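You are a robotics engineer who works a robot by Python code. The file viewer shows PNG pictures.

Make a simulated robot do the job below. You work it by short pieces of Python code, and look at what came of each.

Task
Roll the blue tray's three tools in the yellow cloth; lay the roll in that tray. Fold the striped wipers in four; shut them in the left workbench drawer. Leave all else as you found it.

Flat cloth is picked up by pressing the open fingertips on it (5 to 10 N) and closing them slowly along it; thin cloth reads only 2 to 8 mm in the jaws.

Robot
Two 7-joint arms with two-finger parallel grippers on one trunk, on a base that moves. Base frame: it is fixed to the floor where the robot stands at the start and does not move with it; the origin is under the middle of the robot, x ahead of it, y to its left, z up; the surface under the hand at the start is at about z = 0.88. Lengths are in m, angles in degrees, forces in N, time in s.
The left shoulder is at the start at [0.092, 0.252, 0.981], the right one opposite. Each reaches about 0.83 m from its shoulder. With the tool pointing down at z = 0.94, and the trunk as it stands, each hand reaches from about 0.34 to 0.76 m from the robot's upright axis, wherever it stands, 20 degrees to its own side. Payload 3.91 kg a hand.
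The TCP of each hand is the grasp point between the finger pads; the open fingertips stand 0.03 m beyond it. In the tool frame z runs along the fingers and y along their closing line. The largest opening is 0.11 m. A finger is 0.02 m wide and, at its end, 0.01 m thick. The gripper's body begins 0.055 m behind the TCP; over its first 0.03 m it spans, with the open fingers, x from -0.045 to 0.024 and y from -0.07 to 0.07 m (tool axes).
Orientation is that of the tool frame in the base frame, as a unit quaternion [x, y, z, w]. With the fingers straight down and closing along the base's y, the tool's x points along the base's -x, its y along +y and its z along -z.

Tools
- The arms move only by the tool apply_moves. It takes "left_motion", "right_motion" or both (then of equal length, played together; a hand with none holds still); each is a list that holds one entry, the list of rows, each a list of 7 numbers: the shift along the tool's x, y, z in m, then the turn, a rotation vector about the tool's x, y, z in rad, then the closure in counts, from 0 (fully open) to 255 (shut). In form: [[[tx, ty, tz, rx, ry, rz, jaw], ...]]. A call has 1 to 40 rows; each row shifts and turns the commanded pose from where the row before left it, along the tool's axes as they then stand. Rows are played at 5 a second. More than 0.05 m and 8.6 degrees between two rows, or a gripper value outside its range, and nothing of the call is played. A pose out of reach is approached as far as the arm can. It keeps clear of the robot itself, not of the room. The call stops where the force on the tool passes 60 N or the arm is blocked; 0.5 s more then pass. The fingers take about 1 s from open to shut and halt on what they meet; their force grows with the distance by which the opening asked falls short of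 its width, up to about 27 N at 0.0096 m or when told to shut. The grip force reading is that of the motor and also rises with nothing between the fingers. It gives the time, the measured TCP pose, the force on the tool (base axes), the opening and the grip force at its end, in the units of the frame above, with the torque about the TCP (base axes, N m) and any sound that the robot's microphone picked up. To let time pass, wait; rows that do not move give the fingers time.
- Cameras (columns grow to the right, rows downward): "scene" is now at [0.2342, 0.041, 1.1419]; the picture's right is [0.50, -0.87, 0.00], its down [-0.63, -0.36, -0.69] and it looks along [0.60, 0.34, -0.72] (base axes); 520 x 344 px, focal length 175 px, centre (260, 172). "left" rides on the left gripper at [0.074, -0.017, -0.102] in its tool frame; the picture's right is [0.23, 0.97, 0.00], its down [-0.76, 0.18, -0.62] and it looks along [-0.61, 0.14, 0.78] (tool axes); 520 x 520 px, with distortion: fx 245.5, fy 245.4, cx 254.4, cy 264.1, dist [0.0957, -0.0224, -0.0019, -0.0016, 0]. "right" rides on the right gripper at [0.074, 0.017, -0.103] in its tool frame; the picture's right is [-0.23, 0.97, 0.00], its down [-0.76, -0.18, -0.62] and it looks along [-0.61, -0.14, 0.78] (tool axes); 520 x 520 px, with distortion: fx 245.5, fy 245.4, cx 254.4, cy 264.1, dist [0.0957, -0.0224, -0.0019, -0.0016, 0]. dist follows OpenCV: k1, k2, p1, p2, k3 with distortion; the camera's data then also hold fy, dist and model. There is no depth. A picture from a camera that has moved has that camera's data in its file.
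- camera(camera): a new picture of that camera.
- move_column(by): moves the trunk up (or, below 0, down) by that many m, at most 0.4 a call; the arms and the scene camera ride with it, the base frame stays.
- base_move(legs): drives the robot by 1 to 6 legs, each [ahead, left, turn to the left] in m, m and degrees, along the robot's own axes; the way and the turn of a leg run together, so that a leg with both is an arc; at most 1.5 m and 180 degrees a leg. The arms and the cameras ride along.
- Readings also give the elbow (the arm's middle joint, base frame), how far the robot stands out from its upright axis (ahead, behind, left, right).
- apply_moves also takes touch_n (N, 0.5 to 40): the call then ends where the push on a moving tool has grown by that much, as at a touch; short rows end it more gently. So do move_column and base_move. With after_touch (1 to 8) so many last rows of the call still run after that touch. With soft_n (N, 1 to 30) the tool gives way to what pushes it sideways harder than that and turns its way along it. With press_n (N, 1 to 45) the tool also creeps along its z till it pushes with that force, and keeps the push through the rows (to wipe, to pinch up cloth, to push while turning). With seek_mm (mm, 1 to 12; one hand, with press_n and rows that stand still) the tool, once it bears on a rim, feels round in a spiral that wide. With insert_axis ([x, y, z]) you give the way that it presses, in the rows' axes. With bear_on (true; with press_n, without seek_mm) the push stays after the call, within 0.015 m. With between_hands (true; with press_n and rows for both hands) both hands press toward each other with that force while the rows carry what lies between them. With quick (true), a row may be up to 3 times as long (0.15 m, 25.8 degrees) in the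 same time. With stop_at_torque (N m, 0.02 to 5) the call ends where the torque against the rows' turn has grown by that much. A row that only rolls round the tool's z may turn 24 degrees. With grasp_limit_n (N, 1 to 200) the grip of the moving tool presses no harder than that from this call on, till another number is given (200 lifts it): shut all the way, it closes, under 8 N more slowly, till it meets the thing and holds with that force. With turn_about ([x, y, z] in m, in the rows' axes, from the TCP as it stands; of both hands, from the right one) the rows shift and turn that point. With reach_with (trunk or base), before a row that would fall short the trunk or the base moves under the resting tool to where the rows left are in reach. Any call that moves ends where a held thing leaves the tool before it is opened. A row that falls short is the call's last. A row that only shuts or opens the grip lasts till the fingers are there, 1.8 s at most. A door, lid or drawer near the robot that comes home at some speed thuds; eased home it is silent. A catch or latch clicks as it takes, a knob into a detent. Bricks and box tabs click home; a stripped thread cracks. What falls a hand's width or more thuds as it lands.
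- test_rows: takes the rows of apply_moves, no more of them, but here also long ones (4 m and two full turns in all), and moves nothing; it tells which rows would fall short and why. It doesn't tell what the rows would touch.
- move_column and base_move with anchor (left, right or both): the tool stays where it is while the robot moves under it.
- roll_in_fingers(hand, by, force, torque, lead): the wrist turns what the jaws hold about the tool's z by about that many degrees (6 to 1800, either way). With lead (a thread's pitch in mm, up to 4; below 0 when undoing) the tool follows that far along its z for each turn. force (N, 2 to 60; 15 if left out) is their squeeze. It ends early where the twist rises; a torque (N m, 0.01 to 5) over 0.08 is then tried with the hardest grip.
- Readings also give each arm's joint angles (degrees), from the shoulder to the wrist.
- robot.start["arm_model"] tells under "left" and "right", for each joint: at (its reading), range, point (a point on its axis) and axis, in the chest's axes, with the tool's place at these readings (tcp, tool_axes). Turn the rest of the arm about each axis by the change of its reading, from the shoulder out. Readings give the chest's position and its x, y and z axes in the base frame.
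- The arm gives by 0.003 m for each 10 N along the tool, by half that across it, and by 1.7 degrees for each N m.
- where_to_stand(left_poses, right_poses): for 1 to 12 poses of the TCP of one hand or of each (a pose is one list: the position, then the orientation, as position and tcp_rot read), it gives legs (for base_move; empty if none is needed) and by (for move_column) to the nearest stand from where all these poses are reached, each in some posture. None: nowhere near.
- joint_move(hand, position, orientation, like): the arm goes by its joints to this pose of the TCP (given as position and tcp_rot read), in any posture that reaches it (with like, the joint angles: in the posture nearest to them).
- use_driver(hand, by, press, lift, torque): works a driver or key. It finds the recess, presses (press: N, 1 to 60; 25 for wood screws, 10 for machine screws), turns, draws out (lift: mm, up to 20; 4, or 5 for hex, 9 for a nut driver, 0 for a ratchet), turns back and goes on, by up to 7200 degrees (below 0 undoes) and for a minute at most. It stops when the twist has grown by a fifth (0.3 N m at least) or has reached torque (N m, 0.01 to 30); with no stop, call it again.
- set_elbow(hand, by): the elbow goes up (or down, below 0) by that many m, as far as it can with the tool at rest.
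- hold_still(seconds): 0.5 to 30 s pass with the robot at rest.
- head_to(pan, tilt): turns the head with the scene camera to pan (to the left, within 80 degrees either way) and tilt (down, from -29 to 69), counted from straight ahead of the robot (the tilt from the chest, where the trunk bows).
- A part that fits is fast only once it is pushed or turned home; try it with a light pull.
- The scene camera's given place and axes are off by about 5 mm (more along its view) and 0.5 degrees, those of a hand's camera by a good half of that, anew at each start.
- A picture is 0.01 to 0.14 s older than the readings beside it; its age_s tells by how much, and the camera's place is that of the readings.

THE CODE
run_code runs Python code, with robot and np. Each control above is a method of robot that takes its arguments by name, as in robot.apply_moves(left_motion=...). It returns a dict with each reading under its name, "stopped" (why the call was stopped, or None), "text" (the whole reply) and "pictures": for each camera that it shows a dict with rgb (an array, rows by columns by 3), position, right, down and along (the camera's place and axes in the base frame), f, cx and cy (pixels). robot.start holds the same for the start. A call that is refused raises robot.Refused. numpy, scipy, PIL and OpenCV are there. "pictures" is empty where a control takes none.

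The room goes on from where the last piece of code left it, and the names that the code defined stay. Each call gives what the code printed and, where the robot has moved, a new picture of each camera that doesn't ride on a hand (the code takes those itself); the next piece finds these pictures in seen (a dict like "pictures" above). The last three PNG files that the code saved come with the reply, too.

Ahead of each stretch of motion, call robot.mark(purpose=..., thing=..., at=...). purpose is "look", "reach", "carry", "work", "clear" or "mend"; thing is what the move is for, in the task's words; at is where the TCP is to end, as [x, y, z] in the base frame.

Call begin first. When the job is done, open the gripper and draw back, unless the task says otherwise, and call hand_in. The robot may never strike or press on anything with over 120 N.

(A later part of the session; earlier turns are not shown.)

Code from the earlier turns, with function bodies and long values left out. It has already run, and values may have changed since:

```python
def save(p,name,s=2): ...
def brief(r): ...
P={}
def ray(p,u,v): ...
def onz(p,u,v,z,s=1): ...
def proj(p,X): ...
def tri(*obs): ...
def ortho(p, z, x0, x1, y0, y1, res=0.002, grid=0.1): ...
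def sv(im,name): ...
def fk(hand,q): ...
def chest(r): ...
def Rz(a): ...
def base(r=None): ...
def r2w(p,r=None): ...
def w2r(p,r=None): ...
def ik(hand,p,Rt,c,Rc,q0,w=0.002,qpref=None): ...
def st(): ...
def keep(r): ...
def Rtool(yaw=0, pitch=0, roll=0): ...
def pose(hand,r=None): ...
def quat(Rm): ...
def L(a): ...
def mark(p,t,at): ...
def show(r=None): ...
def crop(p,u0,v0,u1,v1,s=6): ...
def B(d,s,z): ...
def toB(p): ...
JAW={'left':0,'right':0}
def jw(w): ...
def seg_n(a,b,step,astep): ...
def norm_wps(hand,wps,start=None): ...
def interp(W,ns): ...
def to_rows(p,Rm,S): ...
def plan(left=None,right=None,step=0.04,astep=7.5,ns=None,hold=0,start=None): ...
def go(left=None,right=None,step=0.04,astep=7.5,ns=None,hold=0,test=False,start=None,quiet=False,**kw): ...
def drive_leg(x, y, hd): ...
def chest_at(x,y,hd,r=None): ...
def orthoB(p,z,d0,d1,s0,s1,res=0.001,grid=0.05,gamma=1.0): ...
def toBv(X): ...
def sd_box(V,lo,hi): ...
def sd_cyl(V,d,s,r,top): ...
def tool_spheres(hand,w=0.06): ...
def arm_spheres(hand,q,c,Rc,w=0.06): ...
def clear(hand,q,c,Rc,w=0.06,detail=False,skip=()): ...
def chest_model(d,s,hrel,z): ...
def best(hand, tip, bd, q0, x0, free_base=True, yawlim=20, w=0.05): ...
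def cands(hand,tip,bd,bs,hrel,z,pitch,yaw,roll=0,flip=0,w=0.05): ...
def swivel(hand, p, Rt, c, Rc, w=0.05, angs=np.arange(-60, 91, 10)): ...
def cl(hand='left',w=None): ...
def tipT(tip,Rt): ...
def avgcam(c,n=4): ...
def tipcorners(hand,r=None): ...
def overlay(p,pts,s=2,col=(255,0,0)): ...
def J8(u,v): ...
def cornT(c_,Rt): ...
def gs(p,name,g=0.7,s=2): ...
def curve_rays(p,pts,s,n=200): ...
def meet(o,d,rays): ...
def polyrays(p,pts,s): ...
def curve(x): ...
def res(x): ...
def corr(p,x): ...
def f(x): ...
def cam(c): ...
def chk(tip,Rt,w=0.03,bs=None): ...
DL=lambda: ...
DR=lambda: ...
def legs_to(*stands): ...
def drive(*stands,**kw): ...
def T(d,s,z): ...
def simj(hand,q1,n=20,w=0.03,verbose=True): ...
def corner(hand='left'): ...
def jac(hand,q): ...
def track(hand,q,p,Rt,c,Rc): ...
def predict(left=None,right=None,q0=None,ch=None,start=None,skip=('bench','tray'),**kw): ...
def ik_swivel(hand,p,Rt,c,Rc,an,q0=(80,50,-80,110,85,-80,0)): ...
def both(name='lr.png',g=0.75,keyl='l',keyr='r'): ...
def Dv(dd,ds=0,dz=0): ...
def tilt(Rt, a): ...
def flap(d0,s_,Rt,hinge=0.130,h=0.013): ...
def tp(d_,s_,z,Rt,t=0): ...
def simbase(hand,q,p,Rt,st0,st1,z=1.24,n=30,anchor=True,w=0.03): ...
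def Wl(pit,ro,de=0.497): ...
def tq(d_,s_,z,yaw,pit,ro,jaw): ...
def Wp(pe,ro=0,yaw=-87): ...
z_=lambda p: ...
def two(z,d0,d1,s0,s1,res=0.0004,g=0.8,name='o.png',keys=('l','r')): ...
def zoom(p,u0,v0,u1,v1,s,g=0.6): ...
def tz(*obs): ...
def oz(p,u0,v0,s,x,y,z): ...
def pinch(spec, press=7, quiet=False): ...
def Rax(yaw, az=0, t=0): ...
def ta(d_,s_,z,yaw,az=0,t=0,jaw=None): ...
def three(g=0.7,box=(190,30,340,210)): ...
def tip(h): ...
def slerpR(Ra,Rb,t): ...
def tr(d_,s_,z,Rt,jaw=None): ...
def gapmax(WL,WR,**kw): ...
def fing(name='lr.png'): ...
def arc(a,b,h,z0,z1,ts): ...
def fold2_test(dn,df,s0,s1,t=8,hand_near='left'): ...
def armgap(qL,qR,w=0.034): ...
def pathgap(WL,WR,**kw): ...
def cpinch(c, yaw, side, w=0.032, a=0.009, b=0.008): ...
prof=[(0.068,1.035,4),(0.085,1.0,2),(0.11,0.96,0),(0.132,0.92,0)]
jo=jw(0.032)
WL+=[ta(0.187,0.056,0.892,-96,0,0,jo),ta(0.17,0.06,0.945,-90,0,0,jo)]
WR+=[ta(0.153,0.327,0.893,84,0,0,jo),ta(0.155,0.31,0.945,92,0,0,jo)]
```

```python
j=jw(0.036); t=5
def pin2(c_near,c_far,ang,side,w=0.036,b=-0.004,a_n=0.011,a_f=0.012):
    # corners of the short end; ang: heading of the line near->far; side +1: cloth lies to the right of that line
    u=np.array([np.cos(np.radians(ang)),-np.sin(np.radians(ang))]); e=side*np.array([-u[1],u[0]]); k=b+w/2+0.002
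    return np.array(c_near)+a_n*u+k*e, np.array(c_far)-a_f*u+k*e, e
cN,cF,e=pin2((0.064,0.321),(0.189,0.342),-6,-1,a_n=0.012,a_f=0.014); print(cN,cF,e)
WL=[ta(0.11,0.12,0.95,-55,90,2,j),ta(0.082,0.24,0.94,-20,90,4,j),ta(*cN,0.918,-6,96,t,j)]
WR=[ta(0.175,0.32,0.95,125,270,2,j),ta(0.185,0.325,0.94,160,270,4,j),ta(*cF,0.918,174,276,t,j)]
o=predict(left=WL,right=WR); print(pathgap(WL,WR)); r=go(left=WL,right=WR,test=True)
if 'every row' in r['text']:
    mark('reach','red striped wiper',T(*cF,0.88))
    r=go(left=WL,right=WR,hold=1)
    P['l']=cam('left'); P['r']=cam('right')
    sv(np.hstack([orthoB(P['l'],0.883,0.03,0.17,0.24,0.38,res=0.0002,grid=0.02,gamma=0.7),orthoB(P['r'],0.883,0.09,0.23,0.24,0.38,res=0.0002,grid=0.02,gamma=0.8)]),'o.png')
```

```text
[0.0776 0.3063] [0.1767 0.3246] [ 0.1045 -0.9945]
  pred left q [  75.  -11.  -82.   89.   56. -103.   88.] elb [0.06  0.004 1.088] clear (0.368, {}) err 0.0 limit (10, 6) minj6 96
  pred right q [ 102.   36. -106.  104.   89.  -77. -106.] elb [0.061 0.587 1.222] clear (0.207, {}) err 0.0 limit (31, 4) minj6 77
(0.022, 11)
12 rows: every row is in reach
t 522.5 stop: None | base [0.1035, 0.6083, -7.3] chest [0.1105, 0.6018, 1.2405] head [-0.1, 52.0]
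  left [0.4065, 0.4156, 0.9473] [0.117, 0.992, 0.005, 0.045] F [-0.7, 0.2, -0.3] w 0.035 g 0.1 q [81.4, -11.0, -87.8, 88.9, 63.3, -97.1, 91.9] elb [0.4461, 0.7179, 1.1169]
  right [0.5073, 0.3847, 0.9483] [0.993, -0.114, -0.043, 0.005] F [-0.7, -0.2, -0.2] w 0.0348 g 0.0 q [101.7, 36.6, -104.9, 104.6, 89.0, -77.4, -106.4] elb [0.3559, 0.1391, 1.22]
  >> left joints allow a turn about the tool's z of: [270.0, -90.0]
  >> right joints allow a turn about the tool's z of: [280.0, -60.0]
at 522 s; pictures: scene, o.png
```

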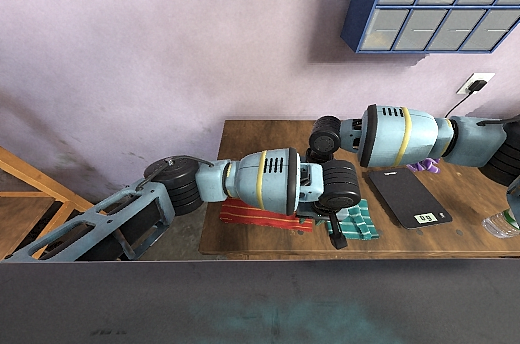

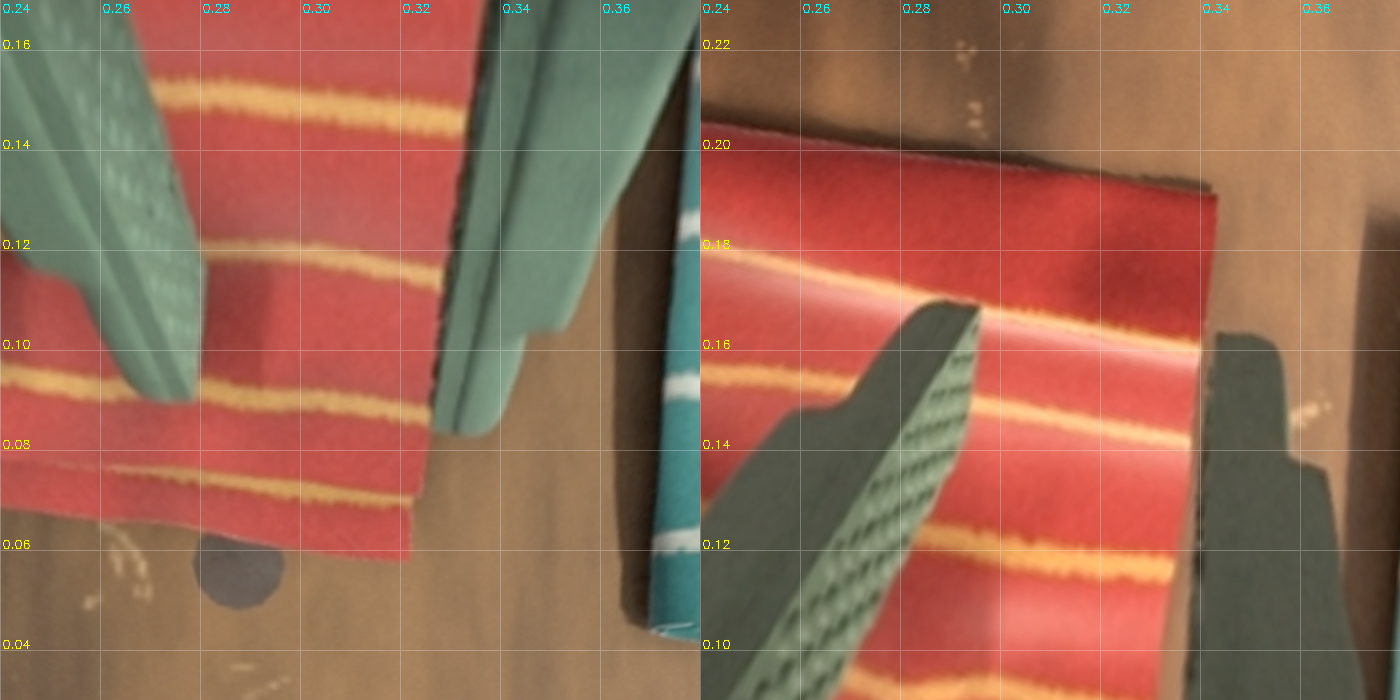

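```python
cN=cN+[0,0.002]; cF=cF+[0.001,0.001]
r=go(left=[ta(*cN,0.889,-6,96,t,j)],right=[ta(*cF,0.890,174,276,t,j)],ns=[3],quiet=True)
mark('work','red striped wiper',T(*cF,0.88))
def pinch(spec,press=8,quiet=False,hold=4):
    kw={}
    for h,sh in spec.items():
        p,Rt=pose(h); kw[h]=[(p,Rt,JAW[h]),(p+sh,Rt,255)]
    return go(**kw,ns=[6,7],hold=hold,press_n=press,quiet=quiet)
r=pinch({'left':Dv(*(0.013*e),0),'right':Dv(*(0.013*e),0)})
fing()
```

```text
t 527.0 stop: None | base [0.1035, 0.6083, -7.3] chest [0.1094, 0.6016, 1.2407] head [-0.1, 52.0]
  left [0.4104, 0.4248, 0.9088] [0.115, 0.992, 0.002, 0.046] F [-0.3, -1.3, 8.1] w 0.0085 g 9.0 q [77.9, -8.9, -90.5, 88.2, 59.7, -93.4, 90.5] elb [0.4422, 0.7299, 1.0969]
  right [0.5111, 0.3956, 0.9105] [0.992, -0.12, -0.043, 0.004] F [-2.2, -1.4, 9.3] w 0.0019 g 7.9 q [97.9, 33.4, -106.6, 100.7, 86.2, -74.0, -105.7] elb [0.365, 0.1529, 1.2001]
  >> left joints allow a turn about the tool's z of: [270.0, -100.0]
  >> right joints allow a turn about the tool's z of: [280.0, -60.0]
  !! left off by [ 0.0012 -0.0001 -0.0111]
  !! right off by [-0.0006  0.0004 -0.0099]
at 527 s; pictures: scene, lr.png
```

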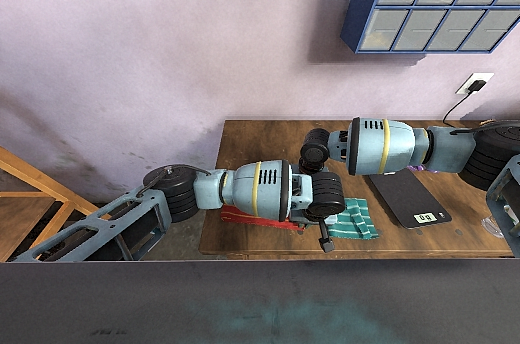

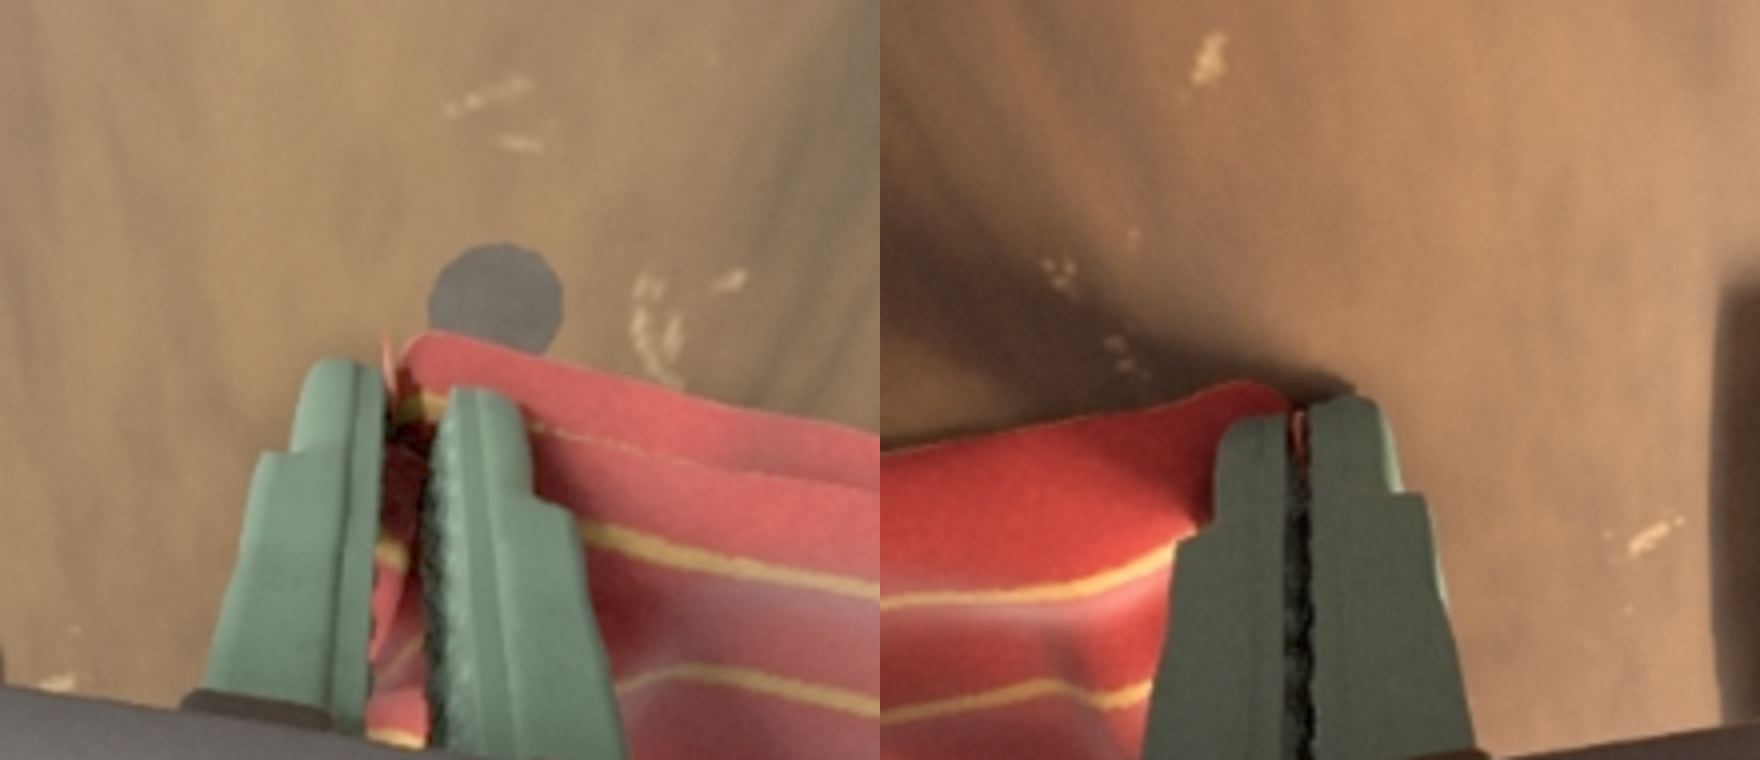

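```python
ts=[0.1,0.3,0.5,0.7,0.88]
pl=toB(tip('left')); pr=toB(tip('right')); print(pl,pr)
aL=arc(pl[:2],(0.106,0.071),0.072,0.881,0.895,ts); aR=arc(pr[:2],(0.203,0.089),0.072,0.881,0.895,ts)
p0,R0=pose('left'); p1,R1=pose('right')
WL=[(p0+[0,0,0.003],R0,255)]+[ta(*p,-5,95,t,255) for p in aL]; WR=[(p1+[0,0,0.003],R1,255)]+[ta(*p,175,275,t,255) for p in aR]
o=predict(left=WL,right=WR); print(pathgap(WL,WR))
mark('work','red striped wiper',WR[-1][0])
r=go(left=WL[:3],right=WR[:3],ns=[3,3,2],step=0.02); fing()
```

```text
[0.0803 0.2965 0.8789] [0.1786 0.3128 0.8806]
  pred left q [ 80.  27. -83. 120.  65. -97.  85.] elb [ 0.06  -0.219  1.115] clear (0.374, {}) err 0.0 limit (13, 6) minj6 94
  pred right q [  99.   -0. -101.   73.   94.  -80. -102.] elb [0.107 0.382 1.204] clear (0.213, {}) err 0.0 limit (23, 2) minj6 74
(0.021, 7)
t 529.4 stop: None | base [0.1035, 0.6083, -7.3] chest [0.1104, 0.6012, 1.2407] head [-0.1, 52.0]
  left [0.4243, 0.4786, 0.9702] [0.111, 0.993, 0.003, 0.041] F [-0.7, -0.1, -0.4] w 0.0082 g 8.5 q [81.9, 0.1, -83.9, 101.8, 65.3, -100.9, 92.7] elb [0.467, 0.779, 1.1168]
  right [0.5242, 0.4483, 0.9699] [0.993, -0.11, -0.042, 0.002] F [-0.5, -0.2, -0.3] w 0.0019 g 8.0 q [102.1, 26.7, -101.5, 99.3, 91.5, -80.1, -102.7] elb [0.389, 0.187, 1.2232]
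  >> left joints allow a turn about the tool's z of: [270.0, -80.0]
  >> right joints allow a turn about the tool's z of: [270.0, -60.0]
at 529 s; pictures: scene, lr.png
```

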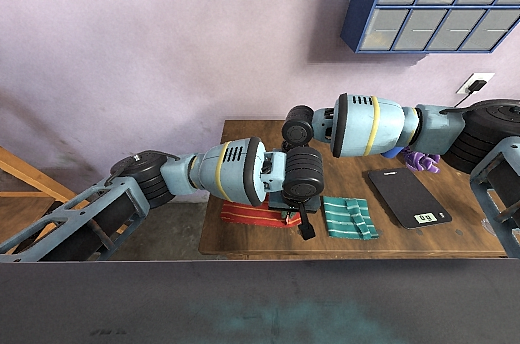

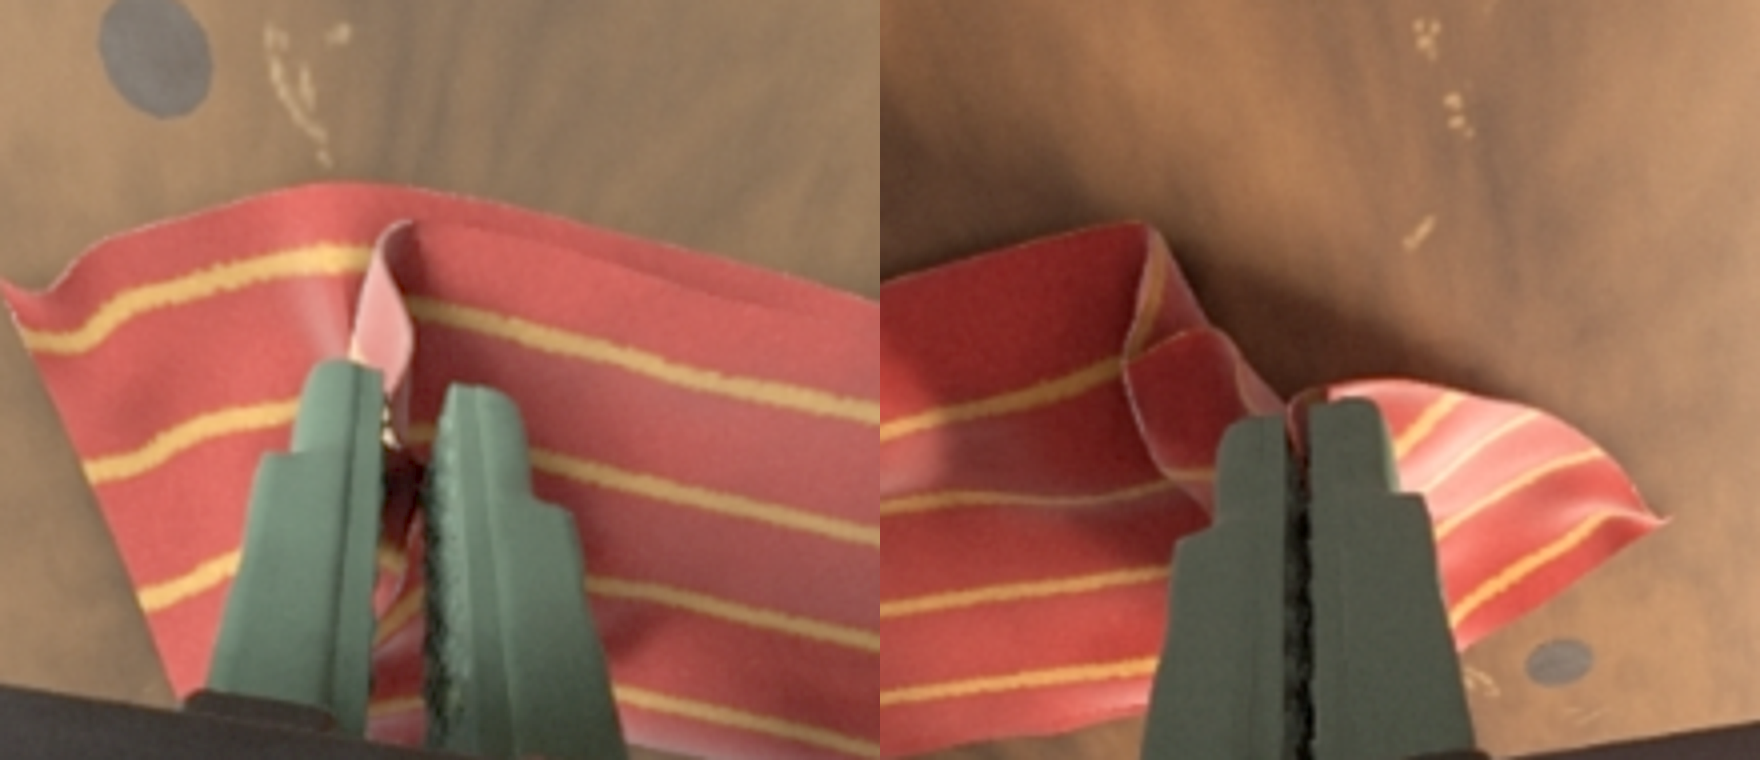

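```python
WL=[ta(0.082,0.278,0.915,-6,96,t,255),ta(0.080,0.295,0.888,-6,96,t,255),ta(0.079,0.310,0.888,-6,96,t,jw(0.03)),ta(0.078,0.305,0.915,-6,96,t,jw(0.036))]
WR=[ta(0.181,0.295,0.915,174,276,t,255),ta(0.179,0.312,0.888,174,276,t,255),ta(0.179,0.313,0.887,174,276,t,255),ta(0.179,0.313,0.887,174,276,t,255)]
mark('mend','red striped wiper',WL[1][0])
r=go(left=WL,right=WR,ns=[3,3,4,2],hold=2)
P['l']=cam('left'); P['r']=cam('right')
sv(np.hstack([orthoB(P['l'],0.883,0.03,0.17,0.24,0.38,res=0.0002,grid=0.02,gamma=0.7),orthoB(P['r'],0.883,0.09,0.23,0.24,0.38,res=0.0002,grid=0.02,gamma=0.8)]),'o.png')
```

```text
t 532.2 stop: None | base [0.1035, 0.6083, -7.3] chest [0.11, 0.6015, 1.2412] head [-0.1, 52.0]
  left [0.4076, 0.4169, 0.9451] [0.115, 0.992, 0.006, 0.043] F [-0.4, 0.0, -0.2] w 0.0359 g 0.2 q [80.0, -10.7, -87.1, 88.8, 62.1, -97.7, 91.2] elb [0.444, 0.72, 1.112]
  right [0.5115, 0.3957, 0.9168] [0.992, -0.114, -0.046, 0.005] F [-0.2, -0.1, 0.4] w 0.0019 g 7.7 q [98.1, 33.5, -105.9, 100.8, 86.9, -75.1, -106.6] elb [0.3652, 0.153, 1.202]
  >> left joints allow a turn about the tool's z of: [170.0, -90.0]
  >> right joints allow a turn about the tool's z of: [280.0, -60.0]
at 532 s; pictures: scene, o.png
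```

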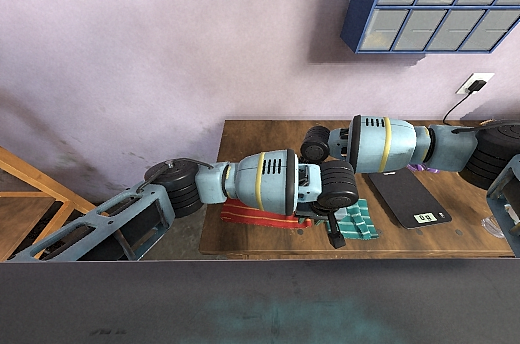

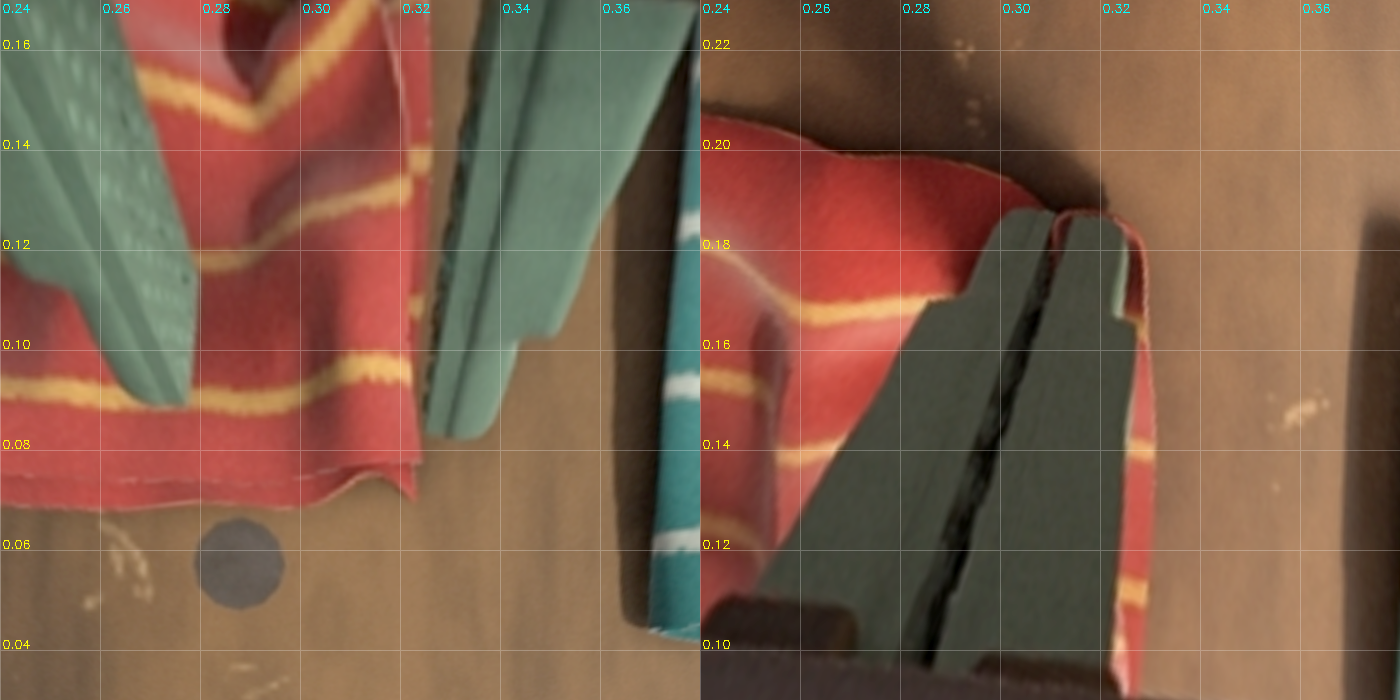

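```python
def pinch(spec,press=8,quiet=False,hold=3,n=6):
    kw={}
    for h,sh in spec.items():
        p,Rt=pose(h); kw[h]=[(p,Rt,JAW[h]),(p+sh,Rt,255)]
    return go(**kw,ns=[6,n],hold=hold,press_n=press,quiet=quiet)
mark('mend','red striped wiper',T(0.079,0.297,0.88))
r=go(left=[ta(0.0785,0.2975,0.889,-4,94,t,jw(0.036))],ns=[2],quiet=True)
r=pinch({'left':Dv(0.0005,-0.006,0)})
fing('lr0.png')
pl=toB(tip('left')); pr=toB(tip('right'))
aL=arc(pl[:2],(0.108,0.078),0.068,0.881,0.895,ts); aR=arc(pr[:2],(0.203,0.089),0.072,0.881,0.895,ts)
p0,R0=pose('left'); p1,R1=pose('right')
WL=[(p0+[0,0,0.003],R0,255)]+[ta(*p,-5,95,t,255) for p in aL]; WR=[(p1,R1,255)]+[ta(*p,175,275,t,255) for p in aR]
if r['left_gripper_width']>0.001:
    mark('work','red striped wiper',WR[-1][0])
    r=go(left=WL[:3],right=WR[:3],ns=[2,3,2],step=0.02); fing()
```

```text
t 542.0 stop: None | base [0.1035, 0.6083, -7.3] chest [0.1096, 0.6018, 1.2411] head [-0.1, 52.0]
  left [0.4103, 0.4283, 0.909] [0.1, 0.994, 0.002, 0.045] F [0.0, -1.2, 8.7] w 0.0026 g 7.4 q [76.5, -8.3, -89.3, 88.9, 58.4, -94.7, 91.7] elb [0.4399, 0.7339, 1.0909]
  right [0.5107, 0.3963, 0.9166] [0.992, -0.114, -0.046, 0.005] F [-0.3, 0.0, 0.3] w 0.0019 g 7.7 q [98.0, 33.5, -105.9, 100.9, 86.8, -75.1, -106.5] elb [0.3652, 0.153, 1.202]
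  >> left joints allow a turn about the tool's z of: [270.0, -100.0]
  !! left off by [ 0.0006 -0.0015 -0.0092]
t 544.1 stop: None | base [0.1035, 0.6083, -7.3] chest [0.1103, 0.6019, 1.2408] head [-0.1, 52.0]
  left [0.4245, 0.4807, 0.9667] [0.107, 0.993, 0.002, 0.04] F [-0.2, 0.0, -0.1] w 0.0027 g 8.0 q [82.3, 0.6, -84.9, 101.9, 65.8, -99.7, 93.4] elb [0.4681, 0.7819, 1.1199]
  right [0.5243, 0.4492, 0.9732] [0.993, -0.11, -0.046, 0.002] F [-0.3, -0.2, 0.0] w 0.0019 g 7.9 q [103.1, 26.5, -102.3, 99.0, 92.8, -79.7, -103.0] elb [0.3891, 0.188, 1.2292]
  >> left joints allow a turn about the tool's z of: [270.0, -90.0]
  >> right joints allow a turn about the tool's z of: [270.0, -60.0]
at 544 s; pictures: scene, lr0.png, lr.png
```

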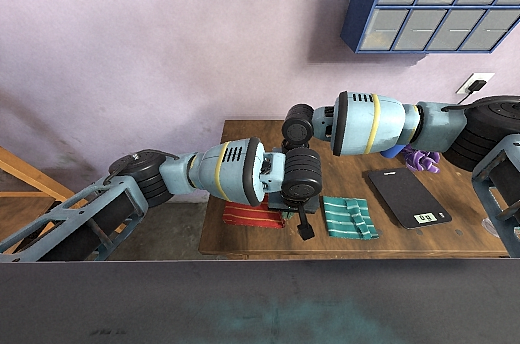

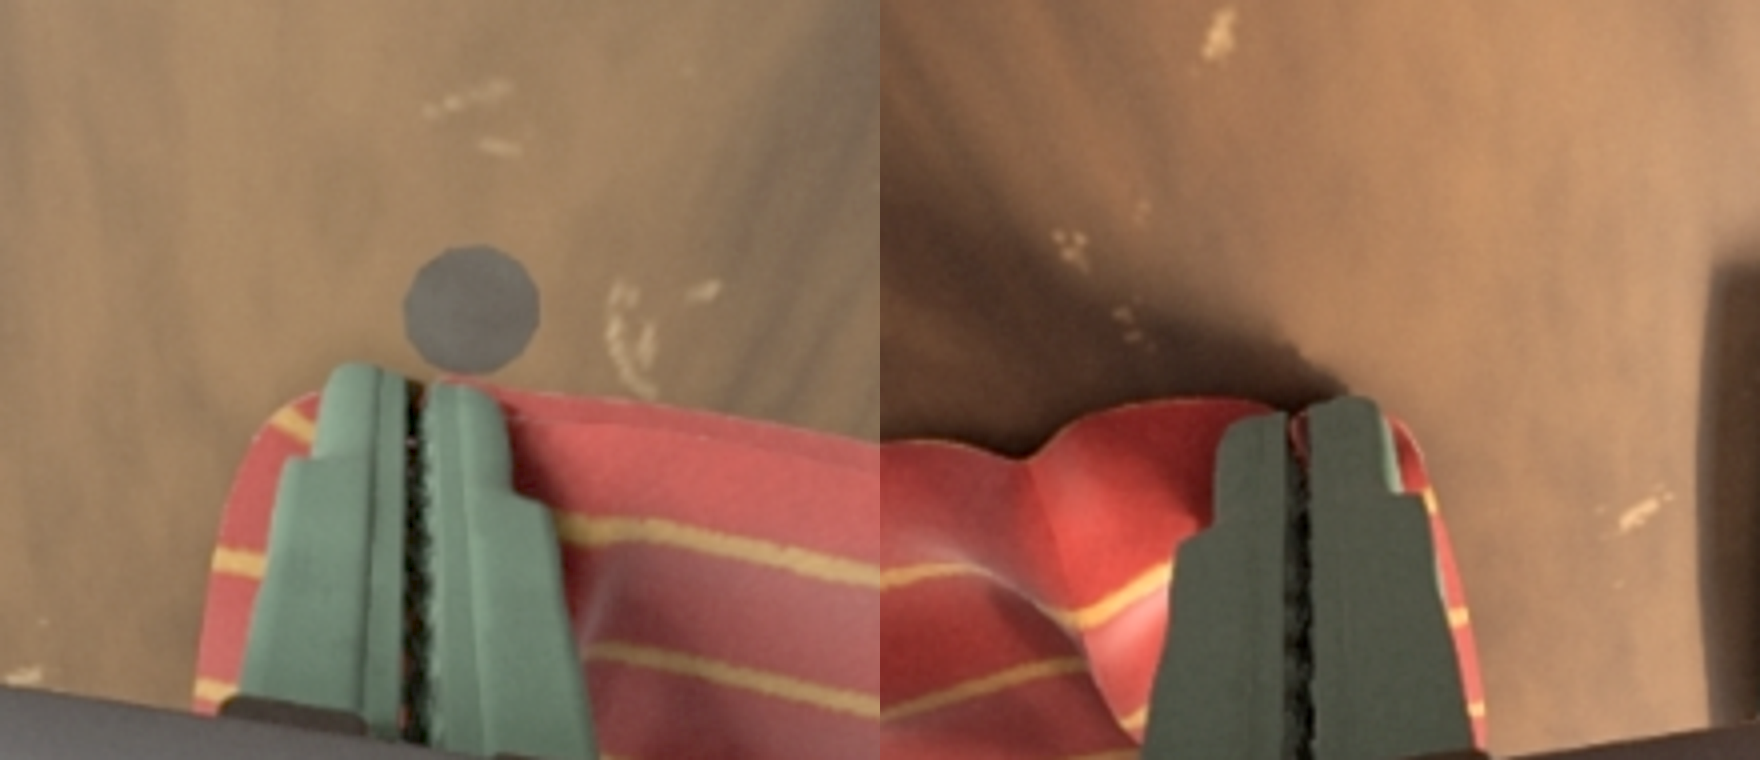

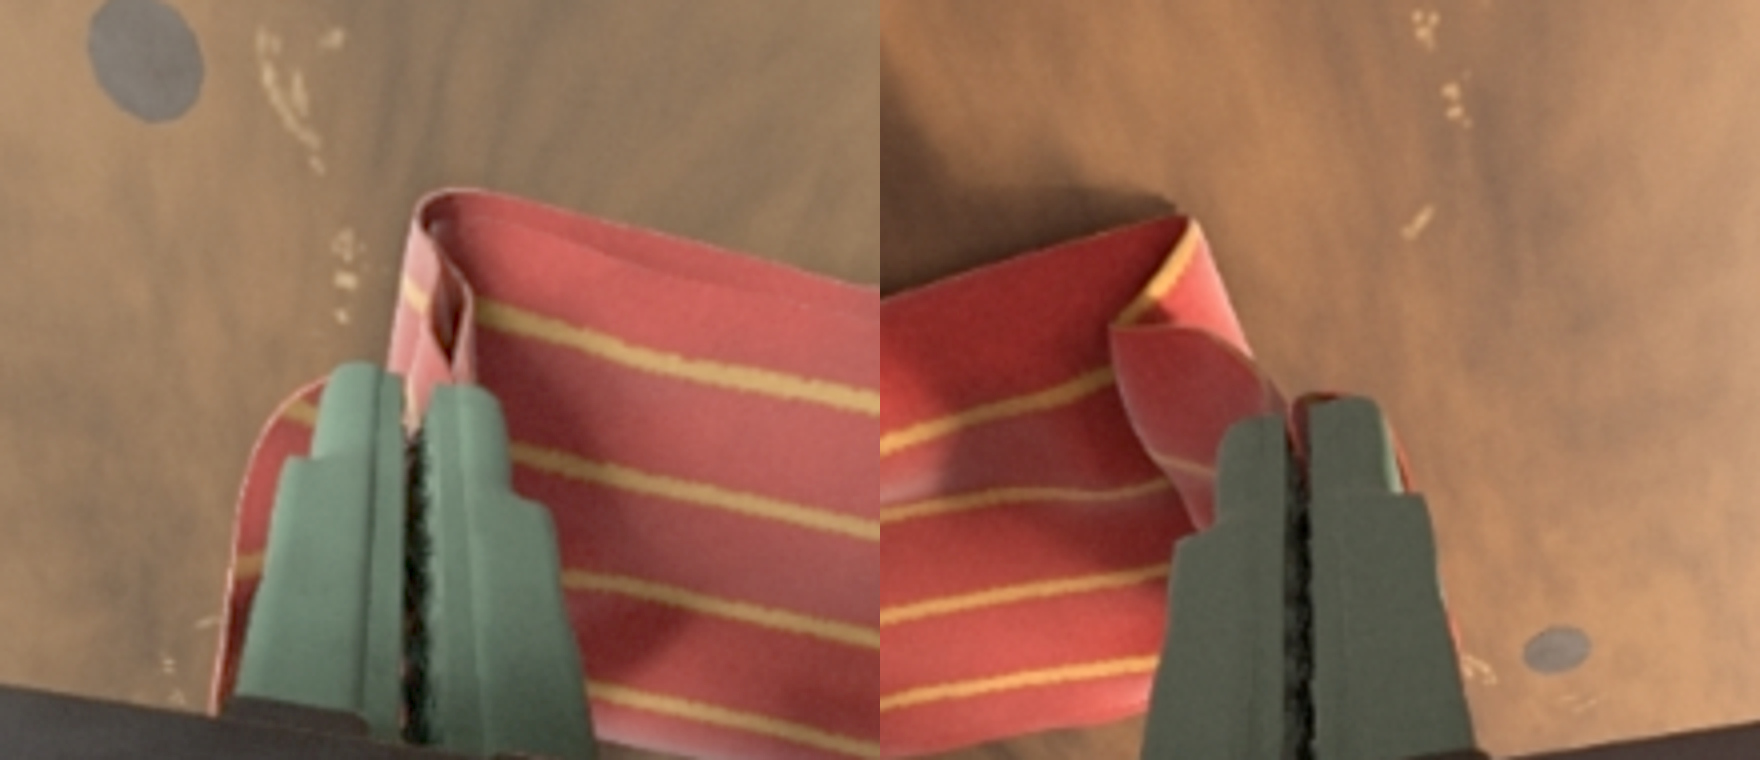

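```python
r=go(left=WL[3:],right=WR[3:],step=0.02,hold=1)
P['l']=cam('left'); P['r']=cam('right')
sv(np.vstack([orthoB(P['r'],0.884,0.15,0.25,0.0,0.22,res=0.0002,grid=0.02,gamma=0.8),orthoB(P['l'],0.884,0.05,0.15,0.0,0.22,res=0.0002,grid=0.02,gamma=0.7)]),'o.png'); print(toB(tip('left')),toB(tip('right')))
```

```text
t 546.5 stop: None | base [0.1035, 0.6082, -7.3] chest [0.1102, 0.6014, 1.2407] head [-0.1, 52.0]
  left [0.4628, 0.623, 0.9481] [0.107, 0.993, 0.002, 0.043] F [-0.5, -0.2, 0.0] w 0.0027 g 7.6 q [82.8, 26.6, -87.1, 119.4, 66.0, -93.9, 86.7] elb [0.4681, 0.9319, 1.1291]
  right [0.5597, 0.5984, 0.9495] [0.994, -0.106, -0.041, 0.003] F [-0.3, -0.2, 0.0] w 0.0019 g 7.8 q [98.6, 0.2, -101.1, 73.8, 93.0, -79.7, -101.9] elb [0.4292, 0.334, 1.2032]
  >> left joints allow a turn about the tool's z of: [270.0, -100.0]
  >> right joints allow a turn about the tool's z of: [270.0, -70.0]
[0.1064 0.0932 0.9182] [0.2006 0.1054 0.9196]
at 547 s; pictures: scene, o.png
```

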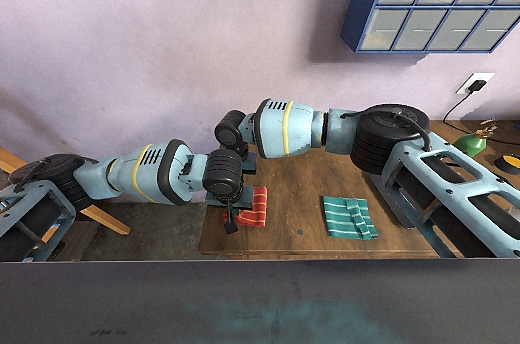

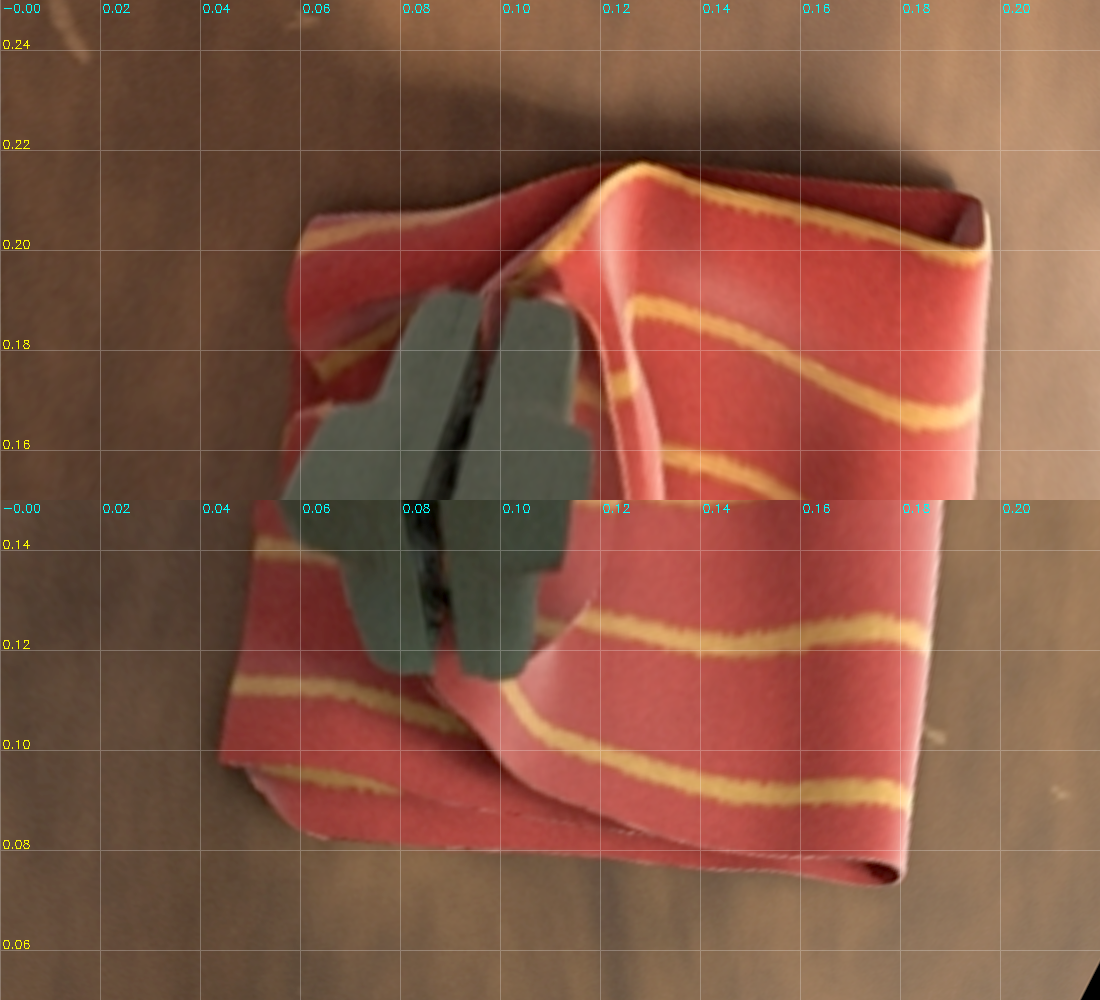

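```python
jo=jw(0.02)
WL=[ta(0.097,0.085,0.892,-5,95,t,255),ta(0.097,0.083,0.889,-5,95,t,jo),ta(0.101,0.026,0.888,-5,95,t,jo),ta(0.098,0.03,0.945,-10,95,t,jw(0.03))]
WR=[ta(0.199,0.095,0.895,175,275,t,255),ta(0.199,0.093,0.893,175,275,t,jo),ta(0.203,0.040,0.893,175,255,t+1,jo),ta(0.208,0.06,0.95,175,275,t,jw(0.03))]
o=predict(left=WL,right=WR); print(pathgap(WL,WR)); r=go(left=WL,right=WR,test=True)
if 'every row' in r['text']:
    mark('work','red striped wiper',WR[0][0])
    r=go(left=WL[:1],right=WR[:1],ns=[4],quiet=True)
    mark('clear','red striped wiper',WR[-1][0])
    r=go(left=WL[1:],right=WR[1:],ns=[3,8,3],hold=1)
    P['l']=cam('left'); P['r']=cam('right')
    sv(np.hstack([orthoB(P['l'],0.886,0.05,0.25,0.0,0.22,res=0.00025,grid=0.02,gamma=0.7),orthoB(P['r'],0.886,0.05,0.25,0.0,0.22,res=0.00025,grid=0.02,gamma=0.8)]),'o.png')
```

```text
pred left q [ 86.  38. -86. 128.  70. -93.  79.] elb [ 0.044 -0.275  1.155] clear (0.466, {}) err 0.0 limit (16, 4) minj6 89
  pred right q [ 100.   -8.  -99.   63.   96.  -83. -104.] elb [0.101 0.336 1.214] clear (0.276, {}) err 0.0 limit (11, 2) minj6 78
(0.025, 0)
6 rows: every row is in reach
t 551.2 stop: None | base [0.1035, 0.6083, -7.3] chest [0.1098, 0.6017, 1.2411] head [-0.1, 52.0]
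  left [0.462, 0.6861, 0.9746] [0.151, 0.987, 0.005, 0.047] F [-0.7, 0.5, -0.6] w 0.0306 g 0.0 q [86.4, 38.3, -86.6, 128.3, 70.0, -93.0, 79.2] elb [0.452, 0.9952, 1.1569]
  right [0.573, 0.6428, 0.9798] [0.993, -0.109, -0.045, 0.002] F [-0.2, 0.2, -0.1] w 0.0299 g 0.2 q [99.8, -8.1, -98.2, 62.8, 95.3, -83.6, -104.5] elb [0.4279, 0.3829, 1.213]
  >> left joints allow a turn about the tool's z of: [260.0, -100.0]
  >> right joints allow a turn about the tool's z of: [280.0, -60.0]
at 551 s; pictures: scene, o.png
```

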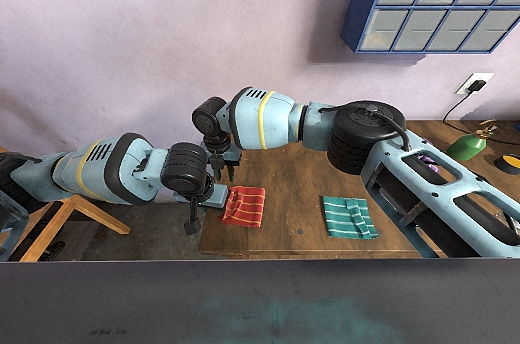

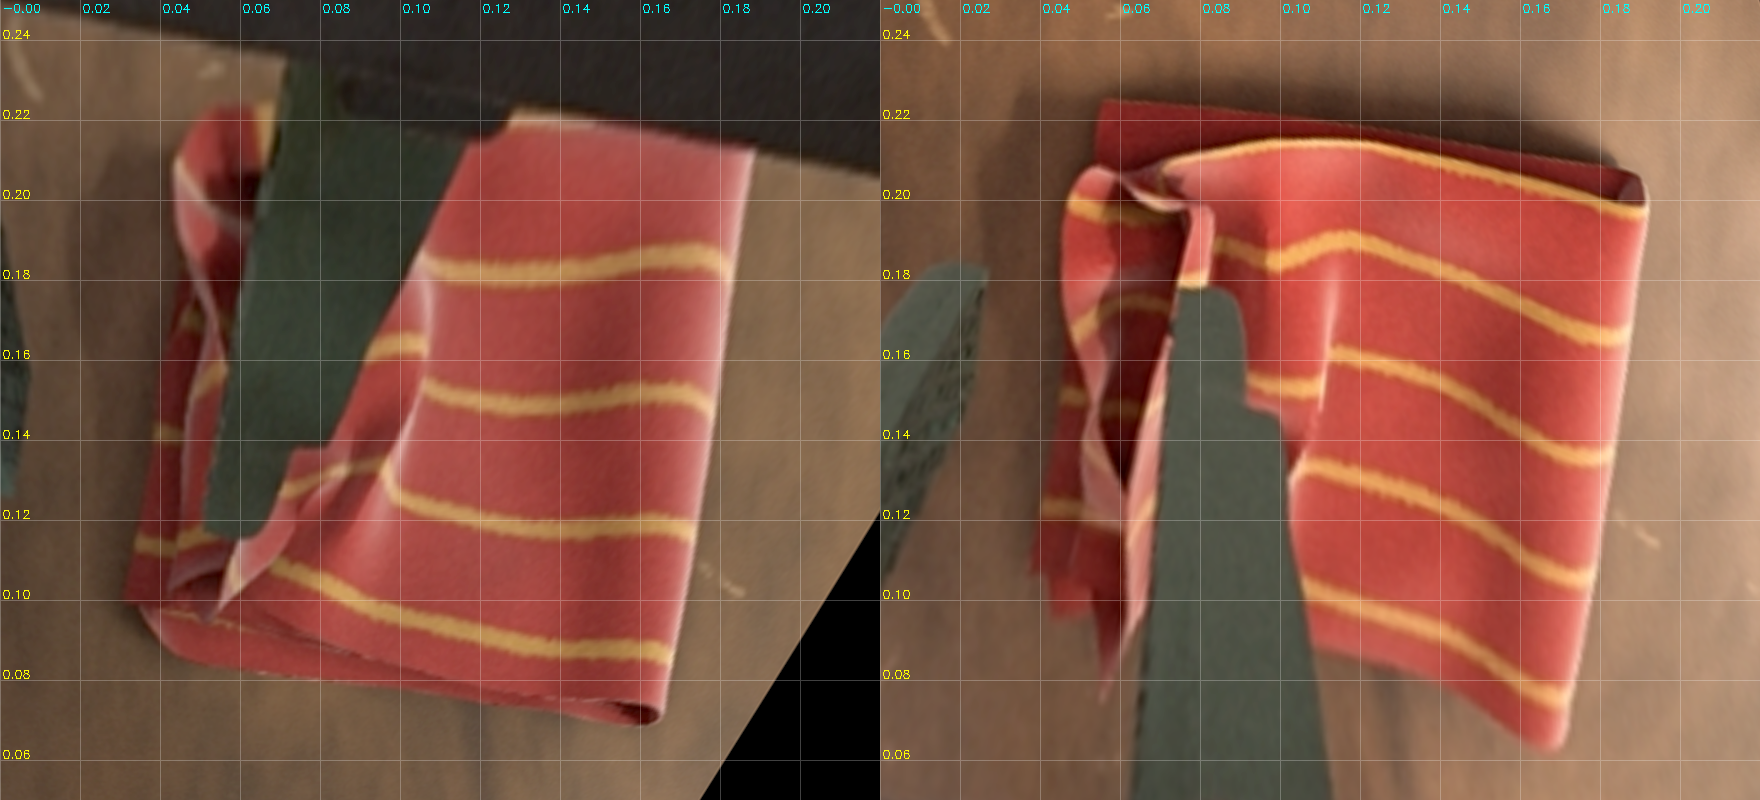

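```python
j=jw(0.04)
u_=np.array([np.cos(np.radians(-8)),np.sin(np.radians(8))]); e=np.array([u_[1],-u_[0]])  # e: from the crease into the booklet
cm=np.array([0.137,0.182]); cP=cm+e*(-0.006+0.022); print(cP,e)
WL=[ta(0.11,-0.02,0.98,-30,0,0,None),ta(0.13,-0.04,1.0,-55,0,0,None)]
WR=[ta(0.19,0.14,0.955,173,0,0,j),ta(*cP,0.925,172,0,0,j)]
o=predict(left=WL,right=WR); print(pathgap(WL,WR))
mark('reach','red striped wiper',T(*cP,0.88))
r=go(left=WL,right=WR,ns=[3,3],hold=1)
P['r']=cam('right'); P['l']=cam('left')
sv(np.hstack([orthoB(P['l'],0.888,0.05,0.25,0.0,0.22,res=0.00025,grid=0.02,gamma=0.7),orthoB(P['r'],0.888,0.05,0.25,0.0,0.22,res=0.00025,grid=0.02,gamma=0.8)]),'o.png')
```

```text
[0.1392 0.1662] [ 0.1392 -0.9903]
  pred left q [ 94.  49. -83. 123.  85. -94.  18.] elb [ 0.013 -0.325  1.204] clear (0.409, {}) err 0.0 limit (16, 4) minj6 92
  pred right q [ 101.   14. -104.  102.   85.  -77.  -83.] elb [0.106 0.464 1.219] clear (0.26, {}) err 0.0 limit (21, 2) minj6 77
(0.026, 0)
t 553.2 stop: None | base [0.1035, 0.6083, -7.3] chest [0.1101, 0.6015, 1.2409] head [-0.1, 52.0]
  left [0.5068, 0.7517, 1.03] [0.52, 0.854, 0.003, -0.003] F [-0.5, 0.0, -0.2] w 0.0306 g 0.1 q [93.4, 49.1, -81.6, 122.9, 85.1, -94.7, 18.0] elb [0.4279, 1.048, 1.1999]
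  right [0.4891, 0.5452, 0.9554] [0.991, -0.132, -0.002, 0.0] F [-0.1, 0.0, 0.1] w 0.0399 g 0.1 q [101.8, 13.9, -104.2, 102.3, 85.7, -76.1, -83.2] elb [0.4169, 0.2551, 1.221]
  >> left joints allow a turn about the tool's z of: [190.0, -150.0]
  >> right joints allow a turn about the tool's z of: [270.0, -80.0]
at 553 s; pictures: scene, o.png
```

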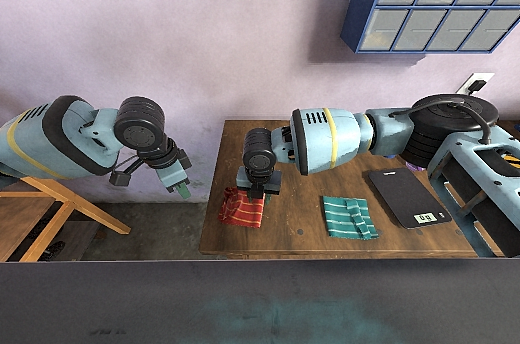

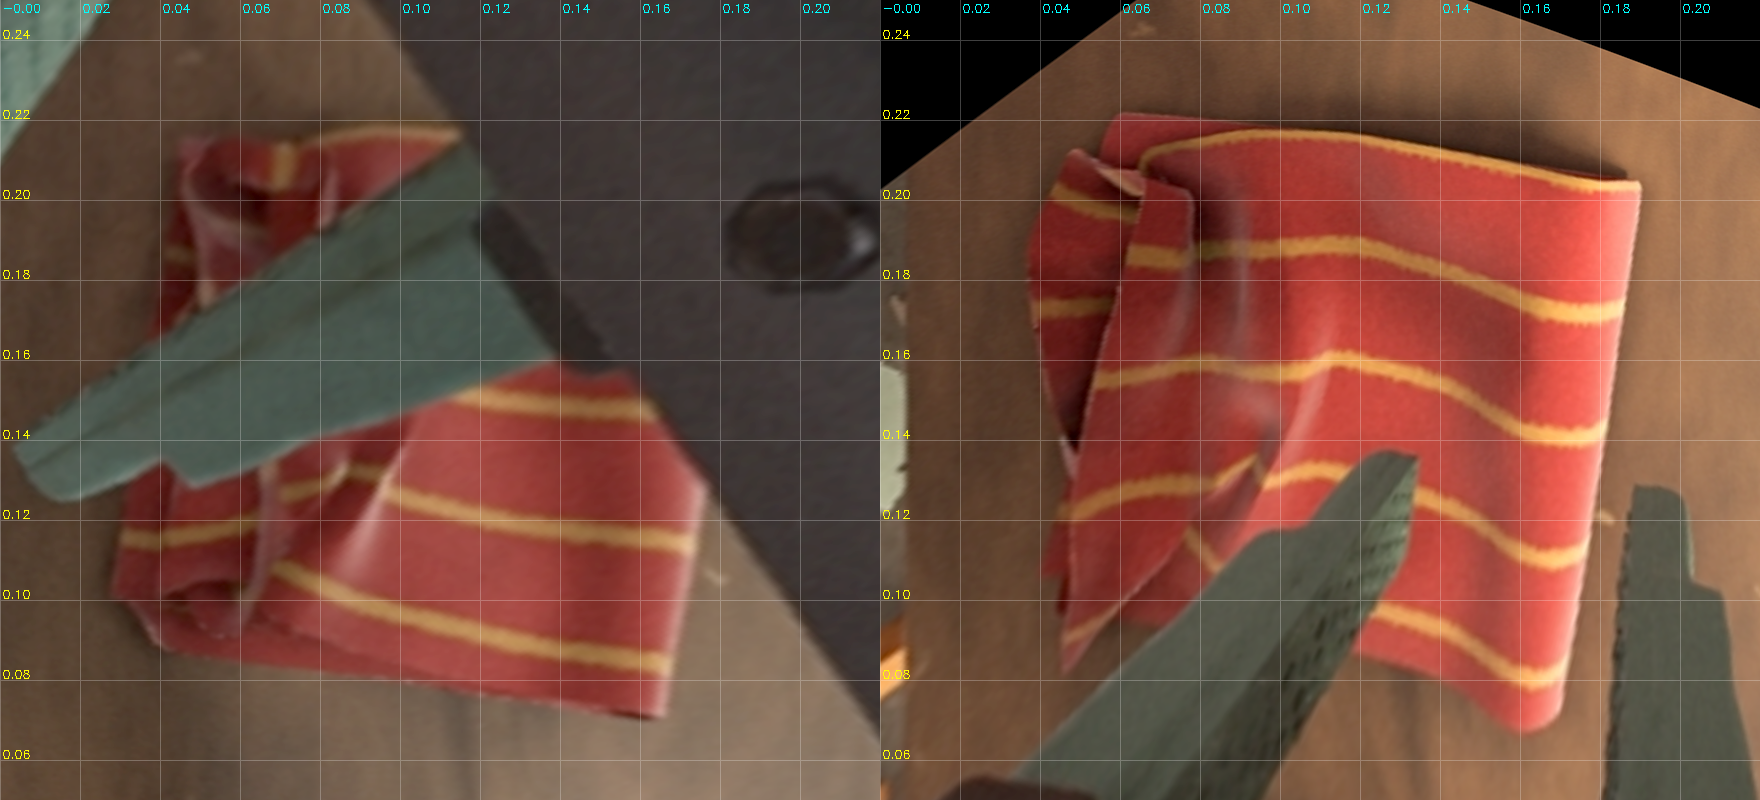

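```python
r=go(right=[ta(*cP,0.890,172,0,0,j)],ns=[3],quiet=True)
mark('work','red striped wiper',T(*cP,0.88))
r=pinch({'right':Dv(*(0.014*e),0)},press=7)
P['r']=cam('right'); sv(zoom(P['r'],130,90,390,300,4,0.8),'r0.png')
p=toB(tip('right'))
mark('carry','red striped wiper',T(0.14,0.13,0.96))
r=go(right=[ta(p[0],p[1],0.884,172,0,0,255),ta(p[0]+0.005,p[1]-0.005,0.95,172,0,0,255)],ns=[2,4],hold=1)
P['r']=cam('right'); P['l']=cam('left'); P['s']=cam('scene')
sv(zoom(P['r'],130,90,390,300,4,0.8),'r.png'); sv(zoom(P['l'],130,90,390,300,4,0.7),'l.png')
```

```text
t 557.4 stop: None | base [0.1035, 0.6083, -7.3] chest [0.1093, 0.6014, 1.241] head [-0.1, 52.0]
  left [0.5063, 0.7517, 1.0303] [0.52, 0.854, 0.002, -0.002] F [-0.4, 0.1, -0.4] w 0.0306 g 0.0 q [93.4, 49.1, -81.6, 122.9, 85.1, -94.7, 18.1] elb [0.4279, 1.048, 1.1999]
  right [0.4923, 0.5598, 0.9106] [0.991, -0.137, 0.003, 0.0] F [-0.7, -1.3, 7.5] w 0.0087 g 27.2 q [96.9, 10.5, -106.4, 97.3, 81.0, -73.6, -82.7] elb [0.4191, 0.274, 1.1919]
  >> right joints allow a turn about the tool's z of: [260.0, -90.0]
  !! right off by [-0.     -0.0003 -0.0092]
t 559.3 stop: None | base [0.1035, 0.6083, -7.3] chest [0.11, 0.6016, 1.2409] head [-0.1, 52.0]
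  left [0.5068, 0.7519, 1.0301] [0.52, 0.854, 0.002, -0.002] F [-0.6, -0.1, -0.1] w 0.0306 g 0.0 q [93.4, 49.1, -81.6, 123.0, 85.1, -94.7, 18.1] elb [0.4279, 1.048, 1.1999]
  right [0.4982, 0.5639, 0.977] [0.991, -0.133, -0.002, 0.002] F [-0.6, 0.3, -0.2] w 0.008 g 26.2 q [102.2, 11.1, -100.7, 99.0, 87.5, -79.6, -84.0] elb [0.4209, 0.271, 1.2251]
  >> right joints allow a turn about the tool's z of: [260.0, -80.0]
at 559 s; pictures: scene, r0.png, r.png, l.png
```

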